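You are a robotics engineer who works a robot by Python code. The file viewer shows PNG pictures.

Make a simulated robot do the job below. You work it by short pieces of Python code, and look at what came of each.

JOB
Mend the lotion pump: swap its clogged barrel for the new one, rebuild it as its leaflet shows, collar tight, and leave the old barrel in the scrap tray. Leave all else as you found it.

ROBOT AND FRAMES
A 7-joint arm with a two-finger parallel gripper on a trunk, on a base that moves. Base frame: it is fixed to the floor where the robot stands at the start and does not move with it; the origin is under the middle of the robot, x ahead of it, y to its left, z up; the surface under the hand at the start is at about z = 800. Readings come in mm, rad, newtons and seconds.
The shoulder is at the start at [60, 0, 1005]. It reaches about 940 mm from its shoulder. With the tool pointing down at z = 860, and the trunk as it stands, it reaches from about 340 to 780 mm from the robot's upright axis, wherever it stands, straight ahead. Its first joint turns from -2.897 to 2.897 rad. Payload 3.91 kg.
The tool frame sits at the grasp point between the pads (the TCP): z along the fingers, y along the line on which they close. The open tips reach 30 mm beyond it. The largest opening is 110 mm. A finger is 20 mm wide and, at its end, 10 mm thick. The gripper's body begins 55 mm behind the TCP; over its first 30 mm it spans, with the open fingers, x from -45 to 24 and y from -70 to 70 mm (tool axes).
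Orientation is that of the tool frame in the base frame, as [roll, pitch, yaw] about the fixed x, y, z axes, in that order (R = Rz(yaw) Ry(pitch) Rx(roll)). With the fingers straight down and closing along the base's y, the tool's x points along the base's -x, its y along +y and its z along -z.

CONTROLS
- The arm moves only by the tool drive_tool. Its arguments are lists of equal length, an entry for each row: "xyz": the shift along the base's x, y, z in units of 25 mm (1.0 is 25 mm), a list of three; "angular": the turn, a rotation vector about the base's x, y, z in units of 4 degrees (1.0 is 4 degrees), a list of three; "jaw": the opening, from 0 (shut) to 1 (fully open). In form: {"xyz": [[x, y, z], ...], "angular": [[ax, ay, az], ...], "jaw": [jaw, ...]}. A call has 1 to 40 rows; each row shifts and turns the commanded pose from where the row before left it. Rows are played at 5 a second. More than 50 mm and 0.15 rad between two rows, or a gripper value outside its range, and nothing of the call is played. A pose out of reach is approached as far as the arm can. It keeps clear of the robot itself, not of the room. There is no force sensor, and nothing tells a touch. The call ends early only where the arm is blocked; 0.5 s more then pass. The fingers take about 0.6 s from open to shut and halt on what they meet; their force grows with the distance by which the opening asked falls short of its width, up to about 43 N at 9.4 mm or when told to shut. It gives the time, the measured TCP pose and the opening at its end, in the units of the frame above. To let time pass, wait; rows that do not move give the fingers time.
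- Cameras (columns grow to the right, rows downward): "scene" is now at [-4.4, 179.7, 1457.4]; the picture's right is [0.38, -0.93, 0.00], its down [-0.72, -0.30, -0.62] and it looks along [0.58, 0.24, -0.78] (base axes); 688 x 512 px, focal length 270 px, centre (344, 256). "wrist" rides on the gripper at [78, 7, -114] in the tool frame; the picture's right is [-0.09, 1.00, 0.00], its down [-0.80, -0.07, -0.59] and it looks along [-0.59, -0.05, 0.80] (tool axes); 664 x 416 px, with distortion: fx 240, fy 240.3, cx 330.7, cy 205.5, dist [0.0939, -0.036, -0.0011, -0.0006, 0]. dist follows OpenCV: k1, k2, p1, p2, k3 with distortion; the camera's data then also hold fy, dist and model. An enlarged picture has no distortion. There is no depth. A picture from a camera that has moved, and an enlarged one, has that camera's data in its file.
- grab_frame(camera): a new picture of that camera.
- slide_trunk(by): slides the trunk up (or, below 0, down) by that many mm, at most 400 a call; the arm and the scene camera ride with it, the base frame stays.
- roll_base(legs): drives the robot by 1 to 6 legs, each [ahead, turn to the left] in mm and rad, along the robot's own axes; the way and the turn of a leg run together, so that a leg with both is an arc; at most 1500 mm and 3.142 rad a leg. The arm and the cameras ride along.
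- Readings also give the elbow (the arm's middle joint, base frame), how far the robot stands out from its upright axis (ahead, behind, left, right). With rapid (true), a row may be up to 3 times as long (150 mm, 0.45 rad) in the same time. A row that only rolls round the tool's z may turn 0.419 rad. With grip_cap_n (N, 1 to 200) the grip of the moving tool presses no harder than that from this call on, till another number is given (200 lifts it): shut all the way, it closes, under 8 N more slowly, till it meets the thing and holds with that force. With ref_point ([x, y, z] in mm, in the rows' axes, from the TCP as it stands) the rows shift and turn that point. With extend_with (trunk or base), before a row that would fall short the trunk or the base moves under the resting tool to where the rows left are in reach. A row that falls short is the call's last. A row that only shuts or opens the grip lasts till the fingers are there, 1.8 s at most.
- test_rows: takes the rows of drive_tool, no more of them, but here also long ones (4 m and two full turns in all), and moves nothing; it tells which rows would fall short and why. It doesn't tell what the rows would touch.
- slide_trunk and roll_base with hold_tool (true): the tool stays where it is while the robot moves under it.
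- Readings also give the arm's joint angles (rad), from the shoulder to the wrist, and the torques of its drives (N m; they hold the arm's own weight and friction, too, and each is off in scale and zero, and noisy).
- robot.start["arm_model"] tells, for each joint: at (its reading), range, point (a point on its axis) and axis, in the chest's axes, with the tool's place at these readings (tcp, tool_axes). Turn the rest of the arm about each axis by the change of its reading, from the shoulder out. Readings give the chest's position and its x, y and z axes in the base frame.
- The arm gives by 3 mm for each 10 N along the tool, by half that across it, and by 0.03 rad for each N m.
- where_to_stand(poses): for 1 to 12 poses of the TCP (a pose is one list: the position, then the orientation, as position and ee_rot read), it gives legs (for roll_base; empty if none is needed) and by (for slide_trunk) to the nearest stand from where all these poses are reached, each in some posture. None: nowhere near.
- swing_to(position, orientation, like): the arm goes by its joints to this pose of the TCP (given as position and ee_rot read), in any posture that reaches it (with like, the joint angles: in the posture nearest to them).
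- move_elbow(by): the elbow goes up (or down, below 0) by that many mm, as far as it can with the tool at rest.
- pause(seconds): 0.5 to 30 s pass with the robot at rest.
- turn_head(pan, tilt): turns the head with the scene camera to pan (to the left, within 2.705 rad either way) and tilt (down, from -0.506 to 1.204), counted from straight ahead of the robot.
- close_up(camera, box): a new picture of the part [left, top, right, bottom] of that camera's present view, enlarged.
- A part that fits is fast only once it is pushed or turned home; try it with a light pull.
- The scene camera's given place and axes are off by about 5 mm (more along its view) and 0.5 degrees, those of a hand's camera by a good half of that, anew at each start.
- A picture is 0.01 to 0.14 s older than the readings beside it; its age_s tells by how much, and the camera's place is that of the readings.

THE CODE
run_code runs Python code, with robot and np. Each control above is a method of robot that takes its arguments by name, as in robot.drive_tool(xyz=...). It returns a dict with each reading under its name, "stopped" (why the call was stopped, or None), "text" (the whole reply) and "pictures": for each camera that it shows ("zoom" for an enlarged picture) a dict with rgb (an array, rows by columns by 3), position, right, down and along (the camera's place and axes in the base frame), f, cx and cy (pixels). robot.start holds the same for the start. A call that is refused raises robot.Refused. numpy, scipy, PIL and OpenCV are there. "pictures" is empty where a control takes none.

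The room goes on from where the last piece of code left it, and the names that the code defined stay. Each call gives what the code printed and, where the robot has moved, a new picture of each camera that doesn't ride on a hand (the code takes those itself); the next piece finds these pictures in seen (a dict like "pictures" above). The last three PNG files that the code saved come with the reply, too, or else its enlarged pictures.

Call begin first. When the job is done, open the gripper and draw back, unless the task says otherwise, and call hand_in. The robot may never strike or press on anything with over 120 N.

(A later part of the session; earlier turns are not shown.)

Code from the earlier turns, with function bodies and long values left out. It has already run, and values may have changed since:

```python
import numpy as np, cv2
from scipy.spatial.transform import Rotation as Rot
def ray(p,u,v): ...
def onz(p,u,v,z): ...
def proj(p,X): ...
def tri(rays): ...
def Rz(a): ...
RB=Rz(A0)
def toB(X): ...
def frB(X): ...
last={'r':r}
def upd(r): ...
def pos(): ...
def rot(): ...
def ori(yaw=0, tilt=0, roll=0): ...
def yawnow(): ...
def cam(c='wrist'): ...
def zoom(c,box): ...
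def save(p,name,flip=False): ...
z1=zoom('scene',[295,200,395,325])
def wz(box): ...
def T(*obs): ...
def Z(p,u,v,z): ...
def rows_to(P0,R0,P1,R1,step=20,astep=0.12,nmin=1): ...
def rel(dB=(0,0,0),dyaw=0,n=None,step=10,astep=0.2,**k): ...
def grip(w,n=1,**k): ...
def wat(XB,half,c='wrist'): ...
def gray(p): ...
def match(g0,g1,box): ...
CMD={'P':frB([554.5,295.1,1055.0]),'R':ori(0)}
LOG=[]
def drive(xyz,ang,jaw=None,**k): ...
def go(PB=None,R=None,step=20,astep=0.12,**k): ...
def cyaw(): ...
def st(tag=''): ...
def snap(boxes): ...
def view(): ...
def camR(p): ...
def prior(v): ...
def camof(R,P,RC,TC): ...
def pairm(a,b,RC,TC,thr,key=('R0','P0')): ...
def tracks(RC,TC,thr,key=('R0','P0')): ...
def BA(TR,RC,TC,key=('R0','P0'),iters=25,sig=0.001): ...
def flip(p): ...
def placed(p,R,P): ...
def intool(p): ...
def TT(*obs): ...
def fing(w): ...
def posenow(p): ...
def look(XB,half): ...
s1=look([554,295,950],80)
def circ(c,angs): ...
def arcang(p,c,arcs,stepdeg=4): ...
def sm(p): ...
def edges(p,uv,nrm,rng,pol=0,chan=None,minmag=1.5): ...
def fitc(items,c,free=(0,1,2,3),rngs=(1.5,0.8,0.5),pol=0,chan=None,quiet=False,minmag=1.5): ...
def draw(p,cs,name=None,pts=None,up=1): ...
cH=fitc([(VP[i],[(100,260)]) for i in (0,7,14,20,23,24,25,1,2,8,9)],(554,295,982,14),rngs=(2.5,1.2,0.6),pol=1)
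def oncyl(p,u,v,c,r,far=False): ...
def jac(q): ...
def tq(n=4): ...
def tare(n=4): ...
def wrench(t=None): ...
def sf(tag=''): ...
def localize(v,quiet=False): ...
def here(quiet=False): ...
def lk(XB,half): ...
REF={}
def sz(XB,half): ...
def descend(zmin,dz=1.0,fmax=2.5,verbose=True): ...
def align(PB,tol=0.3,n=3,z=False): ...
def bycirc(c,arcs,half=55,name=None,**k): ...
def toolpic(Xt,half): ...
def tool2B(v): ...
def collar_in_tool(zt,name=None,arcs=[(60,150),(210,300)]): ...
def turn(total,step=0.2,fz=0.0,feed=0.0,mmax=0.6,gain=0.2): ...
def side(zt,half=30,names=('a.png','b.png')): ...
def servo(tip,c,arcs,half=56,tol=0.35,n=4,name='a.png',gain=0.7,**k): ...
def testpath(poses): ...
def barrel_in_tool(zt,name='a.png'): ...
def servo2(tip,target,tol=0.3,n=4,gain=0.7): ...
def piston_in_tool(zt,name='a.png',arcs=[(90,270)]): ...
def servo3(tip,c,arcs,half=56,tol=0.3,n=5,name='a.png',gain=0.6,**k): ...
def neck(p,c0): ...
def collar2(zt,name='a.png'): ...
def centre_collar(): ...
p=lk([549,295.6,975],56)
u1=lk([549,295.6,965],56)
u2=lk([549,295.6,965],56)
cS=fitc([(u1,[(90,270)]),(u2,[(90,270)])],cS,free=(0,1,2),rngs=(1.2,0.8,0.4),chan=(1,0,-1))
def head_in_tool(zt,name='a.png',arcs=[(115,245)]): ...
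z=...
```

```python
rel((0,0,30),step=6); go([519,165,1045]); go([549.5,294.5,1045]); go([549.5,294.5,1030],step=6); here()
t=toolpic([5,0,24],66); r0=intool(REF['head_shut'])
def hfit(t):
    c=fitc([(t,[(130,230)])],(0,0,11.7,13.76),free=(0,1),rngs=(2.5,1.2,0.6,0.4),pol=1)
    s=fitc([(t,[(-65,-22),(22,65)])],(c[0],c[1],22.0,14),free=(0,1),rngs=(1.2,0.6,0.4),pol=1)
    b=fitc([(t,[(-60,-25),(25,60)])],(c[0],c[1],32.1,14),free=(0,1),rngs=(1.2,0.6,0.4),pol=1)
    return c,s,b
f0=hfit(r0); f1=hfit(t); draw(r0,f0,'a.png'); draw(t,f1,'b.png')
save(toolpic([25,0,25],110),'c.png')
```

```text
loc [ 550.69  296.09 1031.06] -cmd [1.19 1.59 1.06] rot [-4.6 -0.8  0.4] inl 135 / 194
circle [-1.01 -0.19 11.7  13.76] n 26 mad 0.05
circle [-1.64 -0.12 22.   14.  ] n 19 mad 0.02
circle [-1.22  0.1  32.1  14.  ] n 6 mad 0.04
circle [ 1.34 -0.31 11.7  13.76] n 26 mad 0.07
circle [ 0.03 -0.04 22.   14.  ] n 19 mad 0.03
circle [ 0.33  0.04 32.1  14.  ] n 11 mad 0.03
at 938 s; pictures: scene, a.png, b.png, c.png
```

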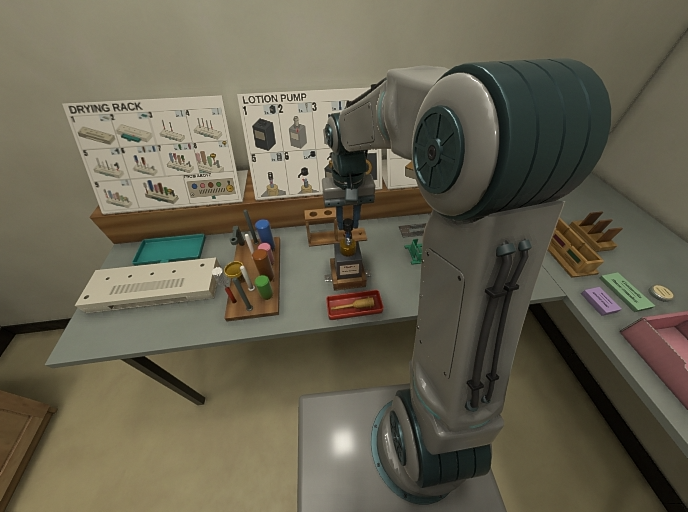

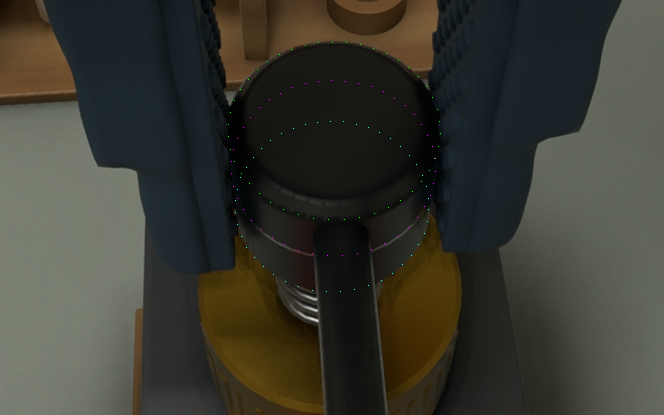

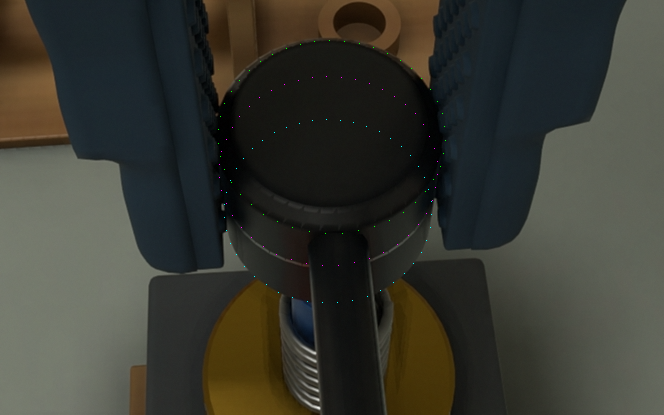

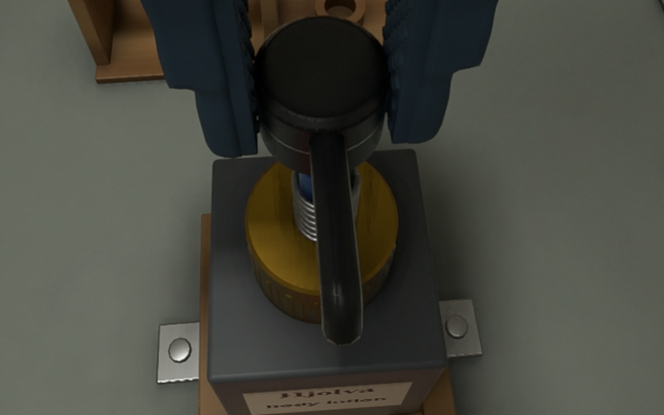

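```python
go([548.9,294.2,1016.5],step=4)
servo2((0.6,0,32),(549.4,295.5),tol=0.3,n=5); tare()
print(descend(1000,dz=0.8,fmax=8))
R,P=here(); save(lk([549,295.5,970],70),'a.png'); save(sz([549,295.5,965],35),'b.png')
```

```text
tip [548.66 295.3  985.21] off [-0.74 -0.2 ] P-cmd [0.33 1.25 0.71]
  tip [549.89 295.4  986.03] off [ 0.49 -0.1 ] P-cmd [1.06 1.2  1.53]
  tip [549.83 295.39 986.01] off [ 0.43 -0.11] P-cmd [1.34 1.12 1.51]
  tip [549.94 295.33 985.96] off [ 0.54 -0.17] P-cmd [1.75 0.98 1.46]
  tip [548.88 295.84 985.93] off [-0.52  0.34] P-cmd [1.06 1.38 1.43]
  tip [549.97 295.61 985.68] off [0.57 0.11] P-cmd [1.79 1.38 1.18]
 cmd [ 548.76  294.37 1015.7 ] yaw 0.00 err [2.1 1.6 0. ] rerr [-6 -1  2] w 26.7 F [ 1.2  0.3 -0. ] M [-0.05  0.27  0.  ] 
 cmd [ 548.76  294.37 1014.9 ] yaw 0.00 err [ 1.6  0.6 -0.5] rerr [-6 -1  2] w 26.7 F [-0.5 -0.4  0.3] M [ 0.1  -0.11  0.01] 
 cmd [ 548.76  294.37 1014.1 ] yaw 0.00 err [1.6 0.6 0.4] rerr [-6 -1  2] w 26.7 F [ 0.  -0.2  0.2] M [0.04 0.02 0.  ] 
 cmd [ 548.76  294.37 1013.3 ] yaw 0.00 err [1.4 2.2 0.5] rerr [-6 -1  2] w 26.7 F [-0.7  0.  -0.3] M [ 0.02 -0.12 -0.  ] 
 cmd [ 548.76  294.37 1012.5 ] yaw 0.00 err [ 1.1  0.9 -0. ] rerr [-6 -1  2] w 26.7 F [-0.4  0.1 -0.6] M [ 0.01 -0.09  0.04] 
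 cmd [ 548.76  294.37 1011.7 ] yaw 0.00 err [1.1 0.9 0.8] rerr [-6 -1  2] w 26.7 F [ 0.2  0.2 -0.8] M [0.01 0.03 0.01] 
 cmd [ 548.76  294.37 1010.9 ] yaw 0.00 err [1.6 1.8 1.4] rerr [-6 -1  2] w 26.7 F [ 0.  -0.  -1.7] M [0.08 0.03 0.01] 
 cmd [ 548.76  294.37 1010.1 ] yaw 0.00 err [0.5 0.6 1.2] rerr [-6 -1  2] w 26.7 F [ 0.6  0.  -2.5] M [ 0.01  0.06 -0.  ] 
 cmd [ 548.76  294.37 1009.3 ] yaw 0.00 err [1.9 0.  2.7] rerr [-6 -1  2] w 26.7 F [-0.9 -0.  -1.8] M [ 0.01 -0.17 -0.  ] 
 cmd [ 548.76  294.37 1008.5 ] yaw 0.00 err [ 1.8 -0.1  3.5] rerr [-6 -1  2] w 26.7 F [-0.4 -0.1 -2.4] M [ 0.   -0.08 -0.  ] 
 cmd [ 548.76  294.37 1007.7 ] yaw 0.00 err [0.5 0.9 2.4] rerr [-6 -1  2] w 26.7 F [-0.5 -0.1 -3.2] M [ 0.06 -0.1   0.03] 
 cmd [ 548.76  294.37 1006.9 ] yaw 0.00 err [ 0.9 -0.3  1.7] rerr [-6 -1  2] w 26.7 F [ 0.1 -0.3 -3.9] M [ 0.06 -0.    0.02] 
 cmd [ 548.76  294.37 1006.1 ] yaw 0.00 err [ 0.7 -0.2  2.2] rerr [-6 -1  2] w 26.7 F [ 0.5  0.3 -4.6] M [-0.06  0.13 -0.01] 
 cmd [ 548.76  294.37 1005.3 ] yaw 0.00 err [0.5 2.1 2.8] rerr [-5 -1  1] w 26.7 F [-0.4 -0.1 -5.9] M [ 0.03 -0.07  0.01] 
 cmd [ 548.76  294.37 1004.5 ] yaw 0.00 err [1.7 0.5 2.5] rerr [-5 -1  1] w 26.7 F [ 0.3 -0.2 -6.3] M [0.06 0.07 0.01] 
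 cmd [ 548.76  294.37 1003.7 ] yaw 0.00 err [ 0.7 -0.1  4.1] rerr [-3  0  1] w 26.7 F [-0.1 -0.6 -5.4] M [-0.03 -0.02 -0.  ] 
 cmd [ 548.76  294.37 1002.9 ] yaw 0.00 err [0.4 1.3 4.2] rerr [-5  0  1] w 26.7 F [-0.2 -0.3 -5.4] M [ 0.03 -0.07 -0.  ] 
 cmd [ 548.76  294.37 1002.1 ] yaw 0.00 err [1.4 0.8 2.8] rerr [-5  0  1] w 26.7 F [ 0.2 -0.1 -5.1] M [-0.03 -0.06  0.01] 
 cmd [ 548.76  294.37 1001.3 ] yaw 0.00 err [1.2 0.9 3.6] rerr [-5 -1  1] w 26.7 F [ 0.   0.2 -7.1] M [-0.06 -0.02 -0.01] 
 cmd [ 548.76  294.37 1000.5 ] yaw 0.00 err [1.2 0.9 4.4] rerr [-5 -1  1] w 26.7 F [-0.5  0.2 -7.7] M [-0.03 -0.14  0.03] 
end
loc [ 549.61  294.96 1004.4 ] -cmd [0.84 0.59 3.9 ] rot [-4.5 -1.5  0.7] inl 96 / 159
at 961 s; pictures: scene, a.png, b.png
```

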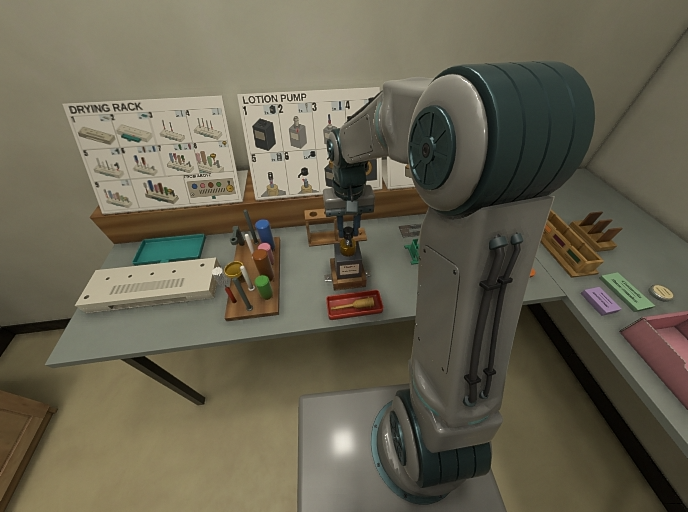

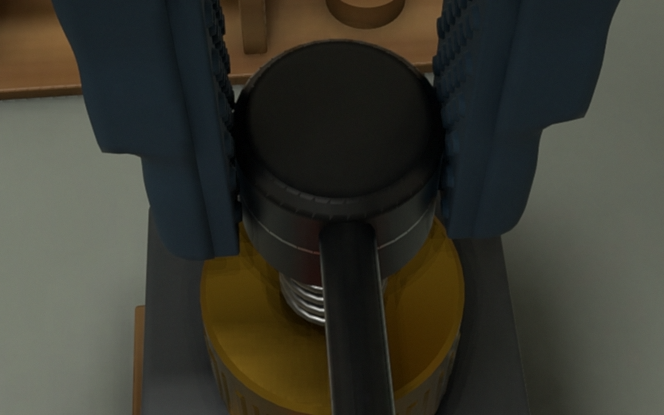

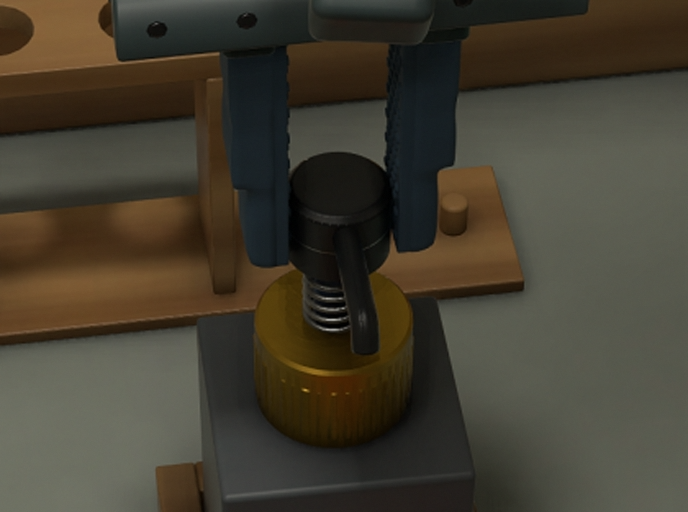

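```python
for i in range(9):
    rel((0,0,-0.7)); rel(); sf(); R,P=here()
    if wrench()[2]<-17: break
save(lk([549,295.5,970],70),'a.png')
```

```text
cmd [548.76 294.37 999.8 ] yaw 0.00 err [1.1 0.9 5.1] rerr [-5 -1  1] w 26.7 F [-0.6  0.1 -9.5] M [ 0.02 -0.19  0.02] 
loc [ 549.65  295.02 1004.36] -cmd [0.89 0.65 4.56] rot [-4.7 -2.   0.5] inl 95 / 156
 cmd [548.76 294.37 999.1 ] yaw 0.00 err [1.1 0.9 5.8] rerr [-5 -1  1] w 26.7 F [-0.3  0.2 -9.3] M [-0.02 -0.09 -0.01] 
loc [ 549.62  295.11 1004.38] -cmd [0.86 0.74 5.28] rot [-4.9 -2.   0.4] inl 100 / 172
 cmd [548.76 294.37 998.4 ] yaw 0.00 err [1.1 0.9 6.5] rerr [-5 -3  1] w 26.7 F [ -0.7  -0.  -11.4] M [ 0.05 -0.23  0.03] 
loc [ 549.64  295.09 1004.13] -cmd [0.88 0.72 5.73] rot [-5.1 -3.1  0.2] inl 88 / 154
 cmd [548.76 294.37 997.7 ] yaw 0.00 err [1.1 0.9 7.2] rerr [-5 -3  1] w 26.7 F [  0.3   0.4 -11.5] M [-0.   -0.02  0.01] 
loc [ 549.7   295.09 1004.01] -cmd [0.94 0.72 6.31] rot [-5.2 -3.1  0.1] inl 90 / 152
 cmd [548.76 294.37 997.  ] yaw 0.00 err [1.1 0.9 7.9] rerr [-5 -3  1] w 26.7 F [  0.1   0.2 -13.7] M [ 0.02 -0.07  0.01] 
loc [ 549.6   295.11 1004.05] -cmd [0.84 0.74 7.05] rot [-5.2 -3.7  0.2] inl 80 / 135
 cmd [548.76 294.37 996.3 ] yaw 0.00 err [1.  0.9 8.5] rerr [-5 -3  1] w 26.7 F [ -0.   -0.  -15.8] M [ 0.09 -0.14  0.04] 
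loc [ 549.64  295.22 1004.17] -cmd [0.88 0.85 7.87] rot [-5.  -3.8  0.2] inl 95 / 146
 cmd [548.76 294.37 995.6 ] yaw 0.00 err [1.1 1.  9.2] rerr [-5 -3  1] w 26.7 F [ -0.2   0.  -17.9] M [ 0.08 -0.2   0.02] 
loc [ 549.41  295.35 1003.93] -cmd [0.65 0.98 8.33] rot [-5.6 -5.7  0. ] inl 88 / 137
at 969 s; pictures: scene, a.png
```

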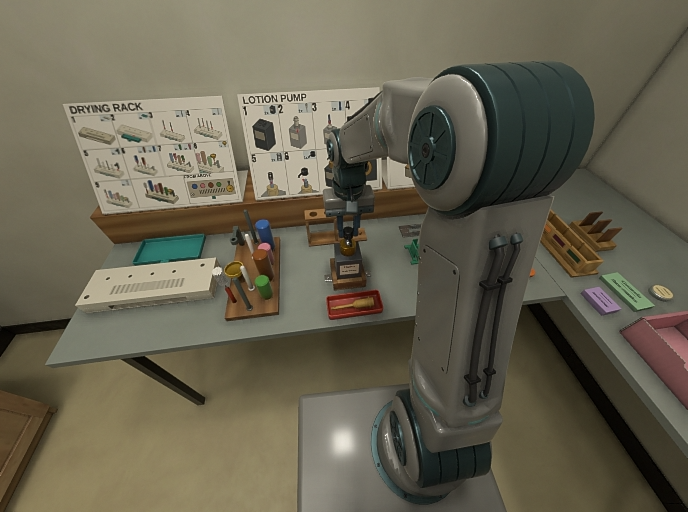

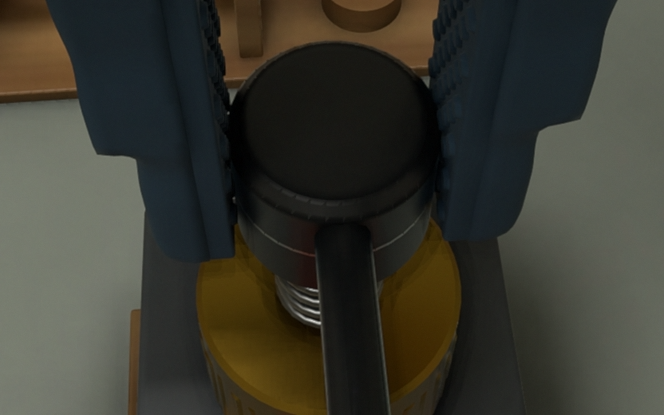

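```python
rel((0,0,6.5),n=4); rel(); sf()
grip(33); grip(50); rel(n=2); rel((0,0,45),step=6); grip(110)
HV=[]
for P_,y in [((553,294,1050),0),((553,294,1050),1.6),((553,294,1050),-1.6),((505,294,1050),0),((600,294,1060),0)]:
    go(P_,ori(y),astep=0.14); here(); HV.append(lk([549,295.5,975],80))
c=fitc([(p,[(100,260)]) for p in HV],cH,free=(0,1,2),rngs=(1.5,0.8,0.5),pol=1); print('at start',cH)
save(HV[4],'a.png')
go([450,335,1075],ori(0)); go([450,335,1015],ori(0,0.6),astep=0.1); rel(n=2)
e1=look([554,295,950],80); save(e1,'b.png')
for nm,bx in dict(head=[270,30,400,160],collar=[245,240,425,385],rack=[20,85,240,170]).items(): print(nm,match(gray(s1),gray(e1),bx))
```

```text
cmd [ 548.76  294.37 1002.1 ] yaw 0.00 err [1.3 1.  2.8] rerr [-6 -2  2] w 26.7 F [-0.1 -0.2 -4.9] M [ 0.05 -0.02  0.01] 
loc [ 553.67  295.15 1050.68] -cmd [0.67 1.15 0.68] rot [-4.7 -0.6  0.4] inl 177 / 234
loc [ 553.81  294.3  1049.85] -cmd [ 0.81  0.3  -0.15] rot [ 1.1 -6.  -0.4] inl 24 / 42
loc [ 552.86  295.77 1050.33] -cmd [-0.14  1.77  0.33] rot [   3.1    3.4 -477.6] inl 43 / 54
loc [ 533.08  295.05 1050.2 ] -cmd [28.08  1.05  0.2 ] rot [   -1.2     5.7 -2069.9] inl 0 / 0
loc [ 572.12  296.48 1054.16] -cmd [-27.88   2.48  -5.84] rot [    0.1     5.4 -2077.7] inl 0 / 2
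circle [548.94 295.16 991.63  13.76] n 130 mad 0.13
at start [548.83 295.62 991.56  13.76]
head (array([-98.17,  60.96], dtype=float32), 0.5063250064849854)
collar (array([-115.27, -168.82], dtype=float32), 0.36832642555236816)
rack (array([124.54, -12.  ], dtype=float32), 0.46000659465789795)
at 991 s; pictures: scene, a.png, b.png
```

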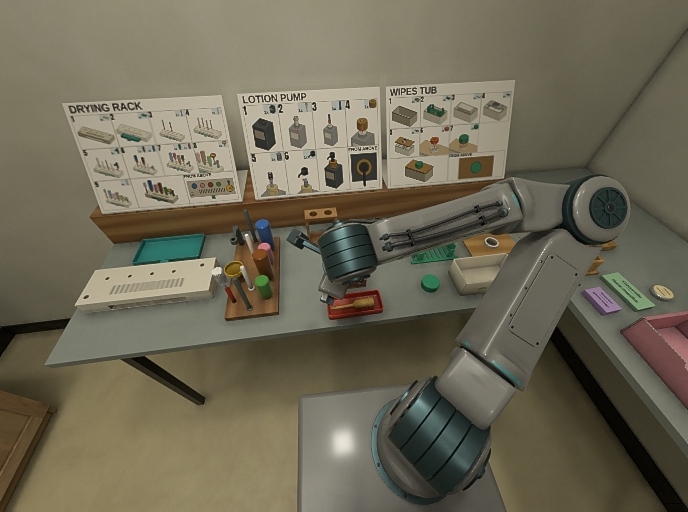

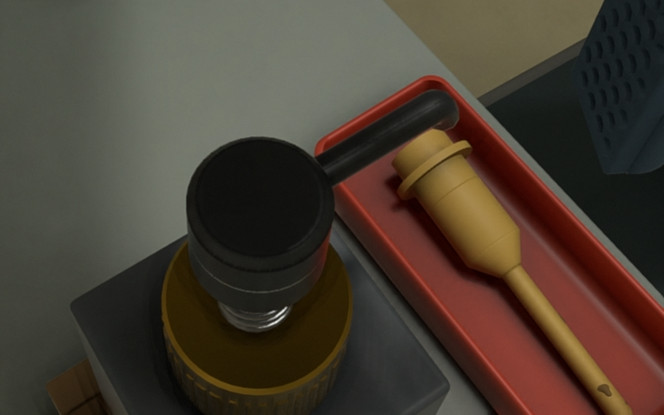

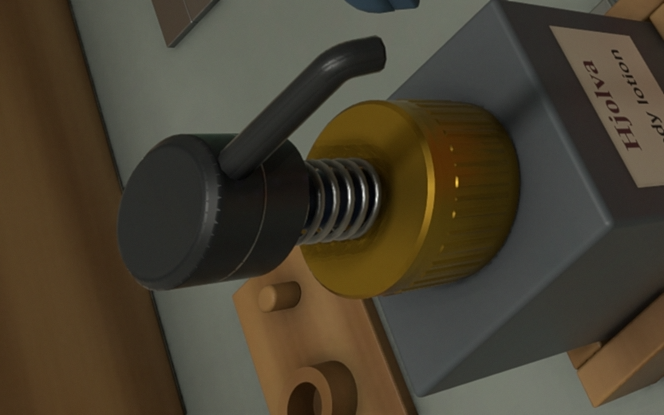

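```python
print(last['r']['text']); print(toB(pos())); print(np.round(RB.T@rot(),3))
for l in LOG[-24:]: print(np.round(l[0]+l[1],1),np.round(l[2],2),l[4])
save(flip(cam()),'w.png'); save(zoom('scene',[210,190,450,330]),'a.png')
```

```text
clock: 990.9
position: [273.4, 450.9, 1011.0]
ee_rot: [2.654, -0.259, 1.458]
grip_width: 110.0
joint angles: [0.902, 1.107, 2.173, 2.559, -1.374, 1.564, -2.457]
joint torques: [0.17, -11.83, 5.68, -4.06, -0.62, 0.17, -0.01]
elbow: [307.9, 90.8, 1194.1]
joints allow a turn about the tool's z of: [5.76, -0.524]
trunk travel left (down, up): [-450.0, 160.0]
robot x, y, heading: [-31.3, 242.3, 0.281]
stands out: [424.0, 250.0, 258.0, 309.0]
chest position: [-34.7, 242.2, 1005.4]
chest axes: [[0.961, 0.2767, 0.0], [-0.2767, 0.961, -0.0001], [0.0, 0.0001, 1.0]]
head pan, tilt: [-0.098, 0.852]
[ 404.42  338.38 1011.  ]
[[ 0.41  0.75  0.52]
 [ 0.87 -0.49  0.  ]
 [ 0.26  0.45 -0.85]]
[ 549.8  295.4 1004.8] [-0. -0.  0.] [-0.051, 0.258, 0.152, 1.88, -0.052, 1.007, 0.176]
[ 549.8  295.4 1004.8] [-0. -0.  0.] [-0.051, 0.258, 0.152, 1.88, -0.052, 1.005, 0.176]
[ 549.8  295.4 1004.8] [-0. -0.  0.] [-0.051, 0.258, 0.152, 1.88, -0.052, 1.005, 0.176]
[ 549.8  295.4 1004.8] [-0.01 -0.01  0.  ] [-0.051, 0.258, 0.152, 1.88, -0.052, 1.005, 0.176]
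[ 550.   295.3 1004.9] [-0.01 -0.    0.  ] [-0.051, 0.257, 0.152, 1.878, -0.051, 1.011, 0.176]
[ 550.   295.3 1004.9] [-0.01 -0.    0.  ] [-0.051, 0.257, 0.152, 1.878, -0.051, 1.011, 0.176]
[ 550.1  295.1 1001.9] [-0.01 -0.    0.  ] [-0.051, 0.262, 0.15, 1.878, -0.052, 1.005, 0.176]
[ 550.3  295.2 1001.9] [-0.01 -0.    0.  ] [-0.051, 0.262, 0.15, 1.878, -0.052, 1.005, 0.176]
[ 550.3  295.2 1001.8] [-0.01 -0.    0.  ] [-0.051, 0.262, 0.15, 1.878, -0.052, 1.005, 0.176]
[ 549.4  296.2 1046.9] [-0.01 -0.    0.  ] [-0.049, 0.211, 0.152, 1.808, -0.04, 1.124, 0.166]
[ 549.6  296.5 1046.9] [-0.01 -0.    0.  ] [-0.049, 0.213, 0.152, 1.808, -0.042, 1.124, 0.168]
[ 551.7  295.6 1050.8] [-0.01  0.   -0.  ] [-0.049, 0.22, 0.152, 1.787, -0.042, 1.138, 0.166]
[ 552.   295.8 1050.6] [-0.01 -0.    0.  ] [-0.049, 0.22, 0.152, 1.787, -0.042, 1.138, 0.166]
[ 553.7  293.7 1050.3] [-0. -0.  0.] [0.119, 0.229, 0.346, 1.791, -0.086, 1.133, -1.398]
[ 553.7  293.7 1050.3] [ 0.   -0.01  0.  ] [0.119, 0.227, 0.346, 1.791, -0.084, 1.133, -1.395]
[ 552.3  296.5 1050.2] [ 0.    0.   -0.48] [0.675, 1.377, 2.073, 1.794, -1.241, 2.0, -3.011]
[ 552.1  296.8 1050.3] [ 0.    0.   -0.48] [0.674, 1.375, 2.072, 1.792, -1.239, 2.0, -3.011]
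[ 550.8  296.2 1050.2] [-0.    0.01 -2.07] [0.67, 1.381, 2.08, 1.792, -1.241, 2.009, -3.014]
[ 550.9  296.3 1050.1] [-0.    0.   -2.07] [0.67, 1.381, 2.08, 1.794, -1.241, 2.009, -3.014]
[ 553.8  299.4 1050.3] [-0.    0.01 -2.08] [0.665, 1.379, 2.075, 1.785, -1.243, 2.007, -3.009]
[ 553.7  299.3 1050.4] [-0.    0.   -2.08] [0.665, 1.379, 2.075, 1.785, -1.243, 2.005, -3.009]
[ 403.7  337.4 1064.8] [ 0.    0.   -2.08] [0.819, 1.14, 2.152, 2.157, -0.883, 1.754, -2.717]
[ 405.2  337.9 1010.9] [ 1.13  0.03 -1.74] [0.904, 1.107, 2.175, 2.56, -1.374, 1.564, -2.456]
[ 404.4  338.4 1011. ] [ 1.13  0.04 -1.74] [0.902, 1.107, 2.173, 2.559, -1.374, 1.564, -2.457]
at 991 s; pictures: w.png, a.png
```

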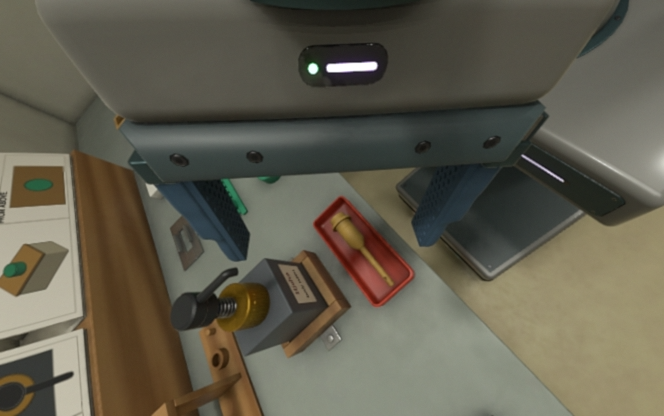

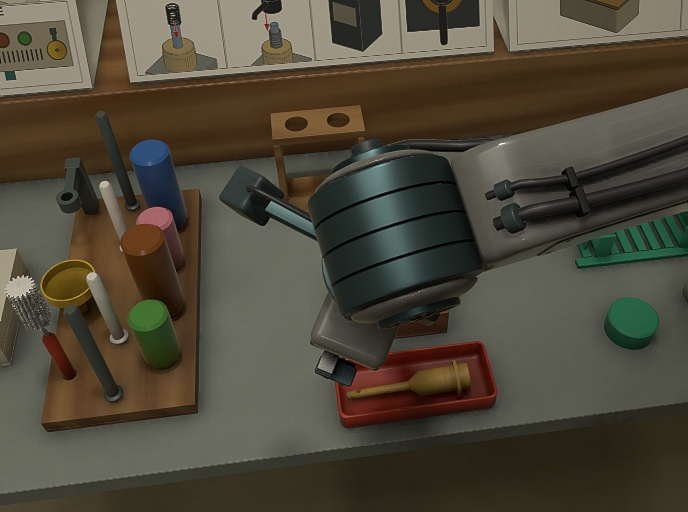

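```python
CMD['P']=pos(); CMD['R']=rot()
_drive=drive
def drive(xyz,ang,jaw=None,**k):
    r=_drive(xyz,ang,jaw,**k)
    if 'out of reach' in r['text'] or np.linalg.norm(LOG[-1][1])>12 or np.linalg.norm(LOG[-1][2])>0.06:
        CMD['P']=pos(); CMD['R']=rot(); raise RuntimeError('fell short: '+r['text'])
    return r
rel((10,0,70),step=12); st()
go([440,320,1100],ori(-2.08),astep=0.08,step=10); st(); print(last['r']['joint angles'])
rel(dyaw=-2.1,astep=0.14); st(); print(last['r']['joint angles'],last['r']['elbow'])
rel(dyaw=-(2*np.pi-2.08-2.1),astep=0.14); st(); print(last['r']['joint angles'],last['r']['elbow'])
```

```text
cmd [ 414.42  338.38 1081.  ] yaw -2.148 err [ 0.13  1.51 -0.5 ] rerr(mrad) [-1  3 -4] w 110.0 tq [0.44, -11.57, 5.6, -4.64, -0.83, 0.13, -0.01] 
 cmd [ 440.  320. 1100.] yaw -2.080 err [-0.41  1.3   0.6 ] rerr(mrad) [-3 -3  4] w 110.0 tq [-0.35, -14.59, 6.87, -3.12, -0.03, 0.03, -0.03] 
[0.824, 1.114, 2.15, 2.002, -0.894, 1.838, -2.847]
 cmd [ 440.  320. 1100.] yaw 2.103 err [ 1.53 -0.74 -0.8 ] rerr(mrad) [4 7 3] w 110.0 tq [-0.54, -7.76, 5.09, -5.22, -0.18, 0.13, -0.02] 
[1.18, 0.597, 1.953, 1.998, -0.548, 1.419, -1.218] [175.0, 126.4, 1324.9]
 cmd [ 440.  320. 1100.] yaw 0.000 err [ 1.35 -0.35 -0.3 ] rerr(mrad) [ 2 -6  0] w 110.0 tq [-0.5, 0.73, 1.27, -6.36, -0.03, 0.09, -0.03] 
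[1.719, 0.192, 2.142, 2.005, -0.171, 1.239, 0.438] [62.3, 213.0, 1382.7]
at 1002 s; pictures: scene
```

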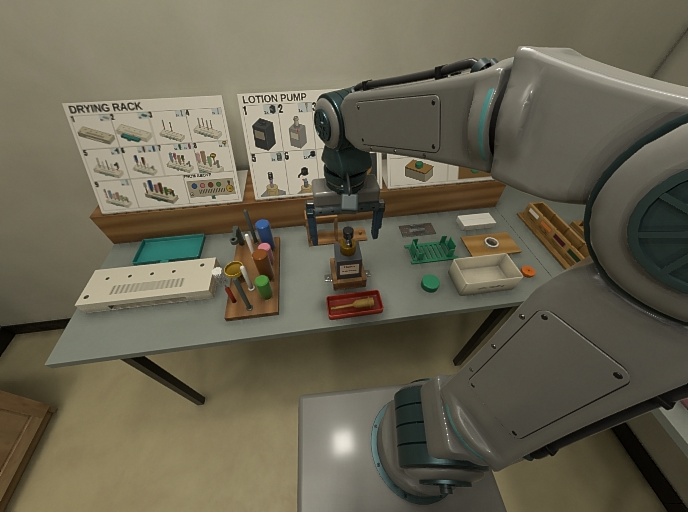

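```python
HV=HV[:3]
for P_ in [(505,295,1060),(560,295,1060),(625,295,1060)]:
    go(P_,ori(0),step=15); here(); HV.append(lk([540,295.5,975],85))
c=fitc([(p,[(100,260)]) for p in HV],cH,free=(0,1,2),rngs=(1.5,0.8,0.5),pol=1); print('at start',cH)
save(HV[5],'a.png')
go([500,295,1150],step=15); go([445,340,1150])
zz=zoom('scene',[295,200,395,325]); save(np.concatenate([z1['rgb'][:,170:560],zz['rgb'][:,170:560]],1),'b.png')
for nm,bx in dict(head=[332,108,382,160],spout=[355,140,378,195],collar=[322,185,392,232],label=[315,255,410,312],rack=[178,60,310,190]).items(): print(nm,match(gray(z1),gray(zz),bx))
print(proj(HV[5],[[549,295.5,985],[505,295.5,985]]))
```

```text
loc [ 505.79  295.21 1058.58] -cmd [ 0.79  0.21 -1.42] rot [ 1.7 -4.4  2.6] inl 97 / 144
loc [ 560.45  294.66 1059.06] -cmd [ 0.45 -0.34 -0.94] rot [ 1.8 -5.   2.6] inl 166 / 237
loc [ 625.39  295.72 1061.15] -cmd [0.39 0.72 1.15] rot [ 1.3 -5.5  2.3] inl 115 / 167
circle [548.93 295.28 991.59  13.76] n 233 mad 0.08
at start [548.83 295.62 991.56  13.76]
head (array([0.17, 0.12], dtype=float32), 0.981971263885498)
spout (array([-0.02,  0.02], dtype=float32), 0.8917659521102905)
collar (array([-0.32,  0.28], dtype=float32), 0.87689208984375)
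label (array([-1.05,  0.19], dtype=float32), 0.9683109521865845)
rack (array([0.04, 0.35], dtype=float32), 0.7931106686592102)
[[328.5  304.65]
 [364.97 709.02]]
at 1012 s; pictures: scene, a.png, b.png
```

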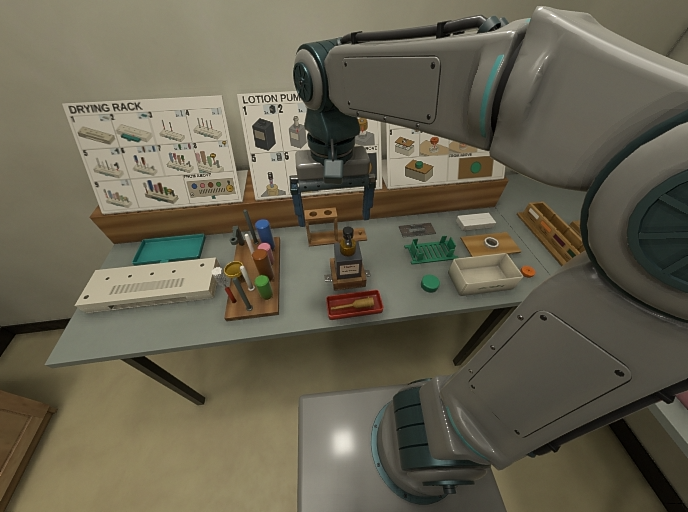

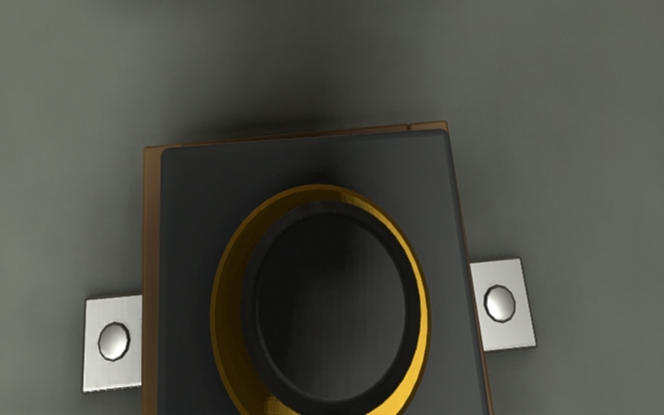

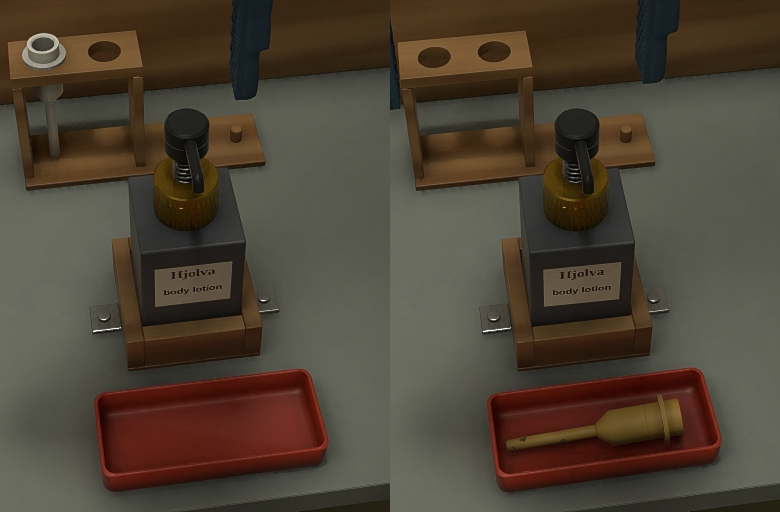

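```python
save(zoom('scene',[60,90,240,225]),'a.png')
save(zoom('scene',[70,190,300,340]),'b.png')
save(zoom('scene',[370,190,560,320]),'c.png')
st()
```

```text
cmd [ 445.  340. 1150.] yaw 0.000 err [-1.04 -0.32  1.6 ] rerr(mrad) [ 1 -5  1] w 110.0 tq [-0.4, 0.66, 1.38, -6.47, 0.0, 0.16, -0.01]
at 1012 s; pictures: a.png, b.png, c.png
```

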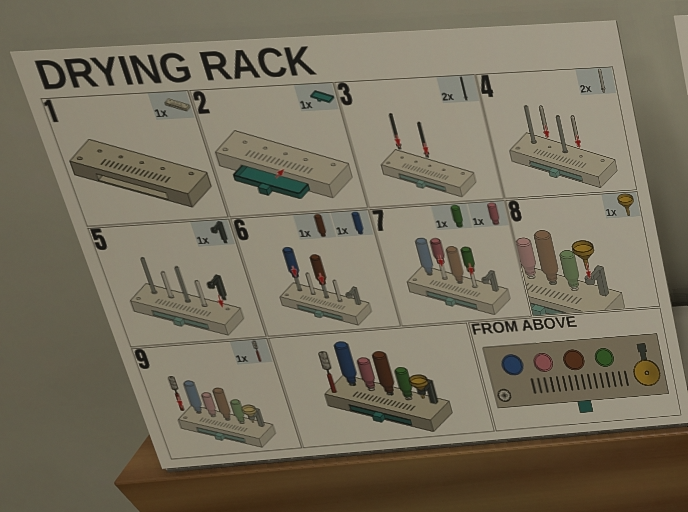

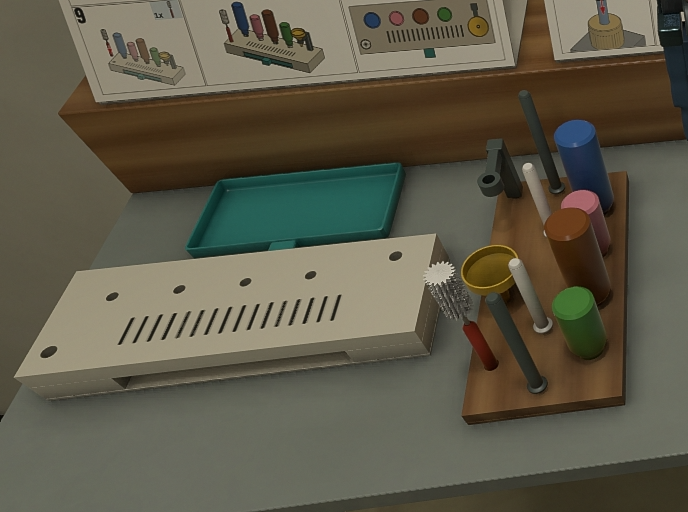

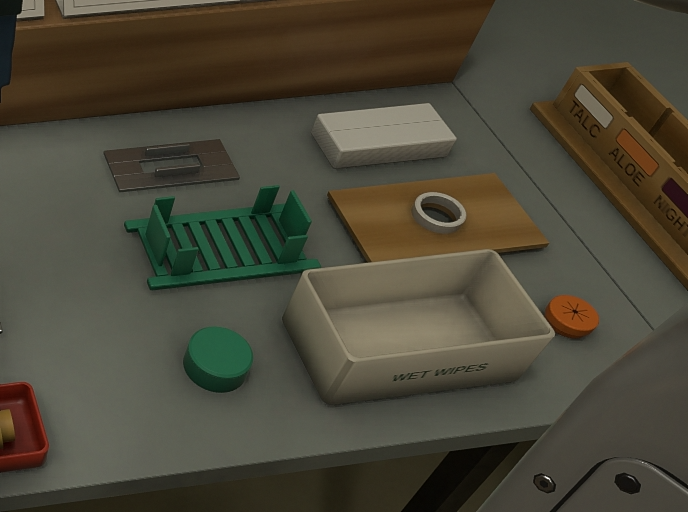

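Request:
hand_in()

```text
Handed in.
```

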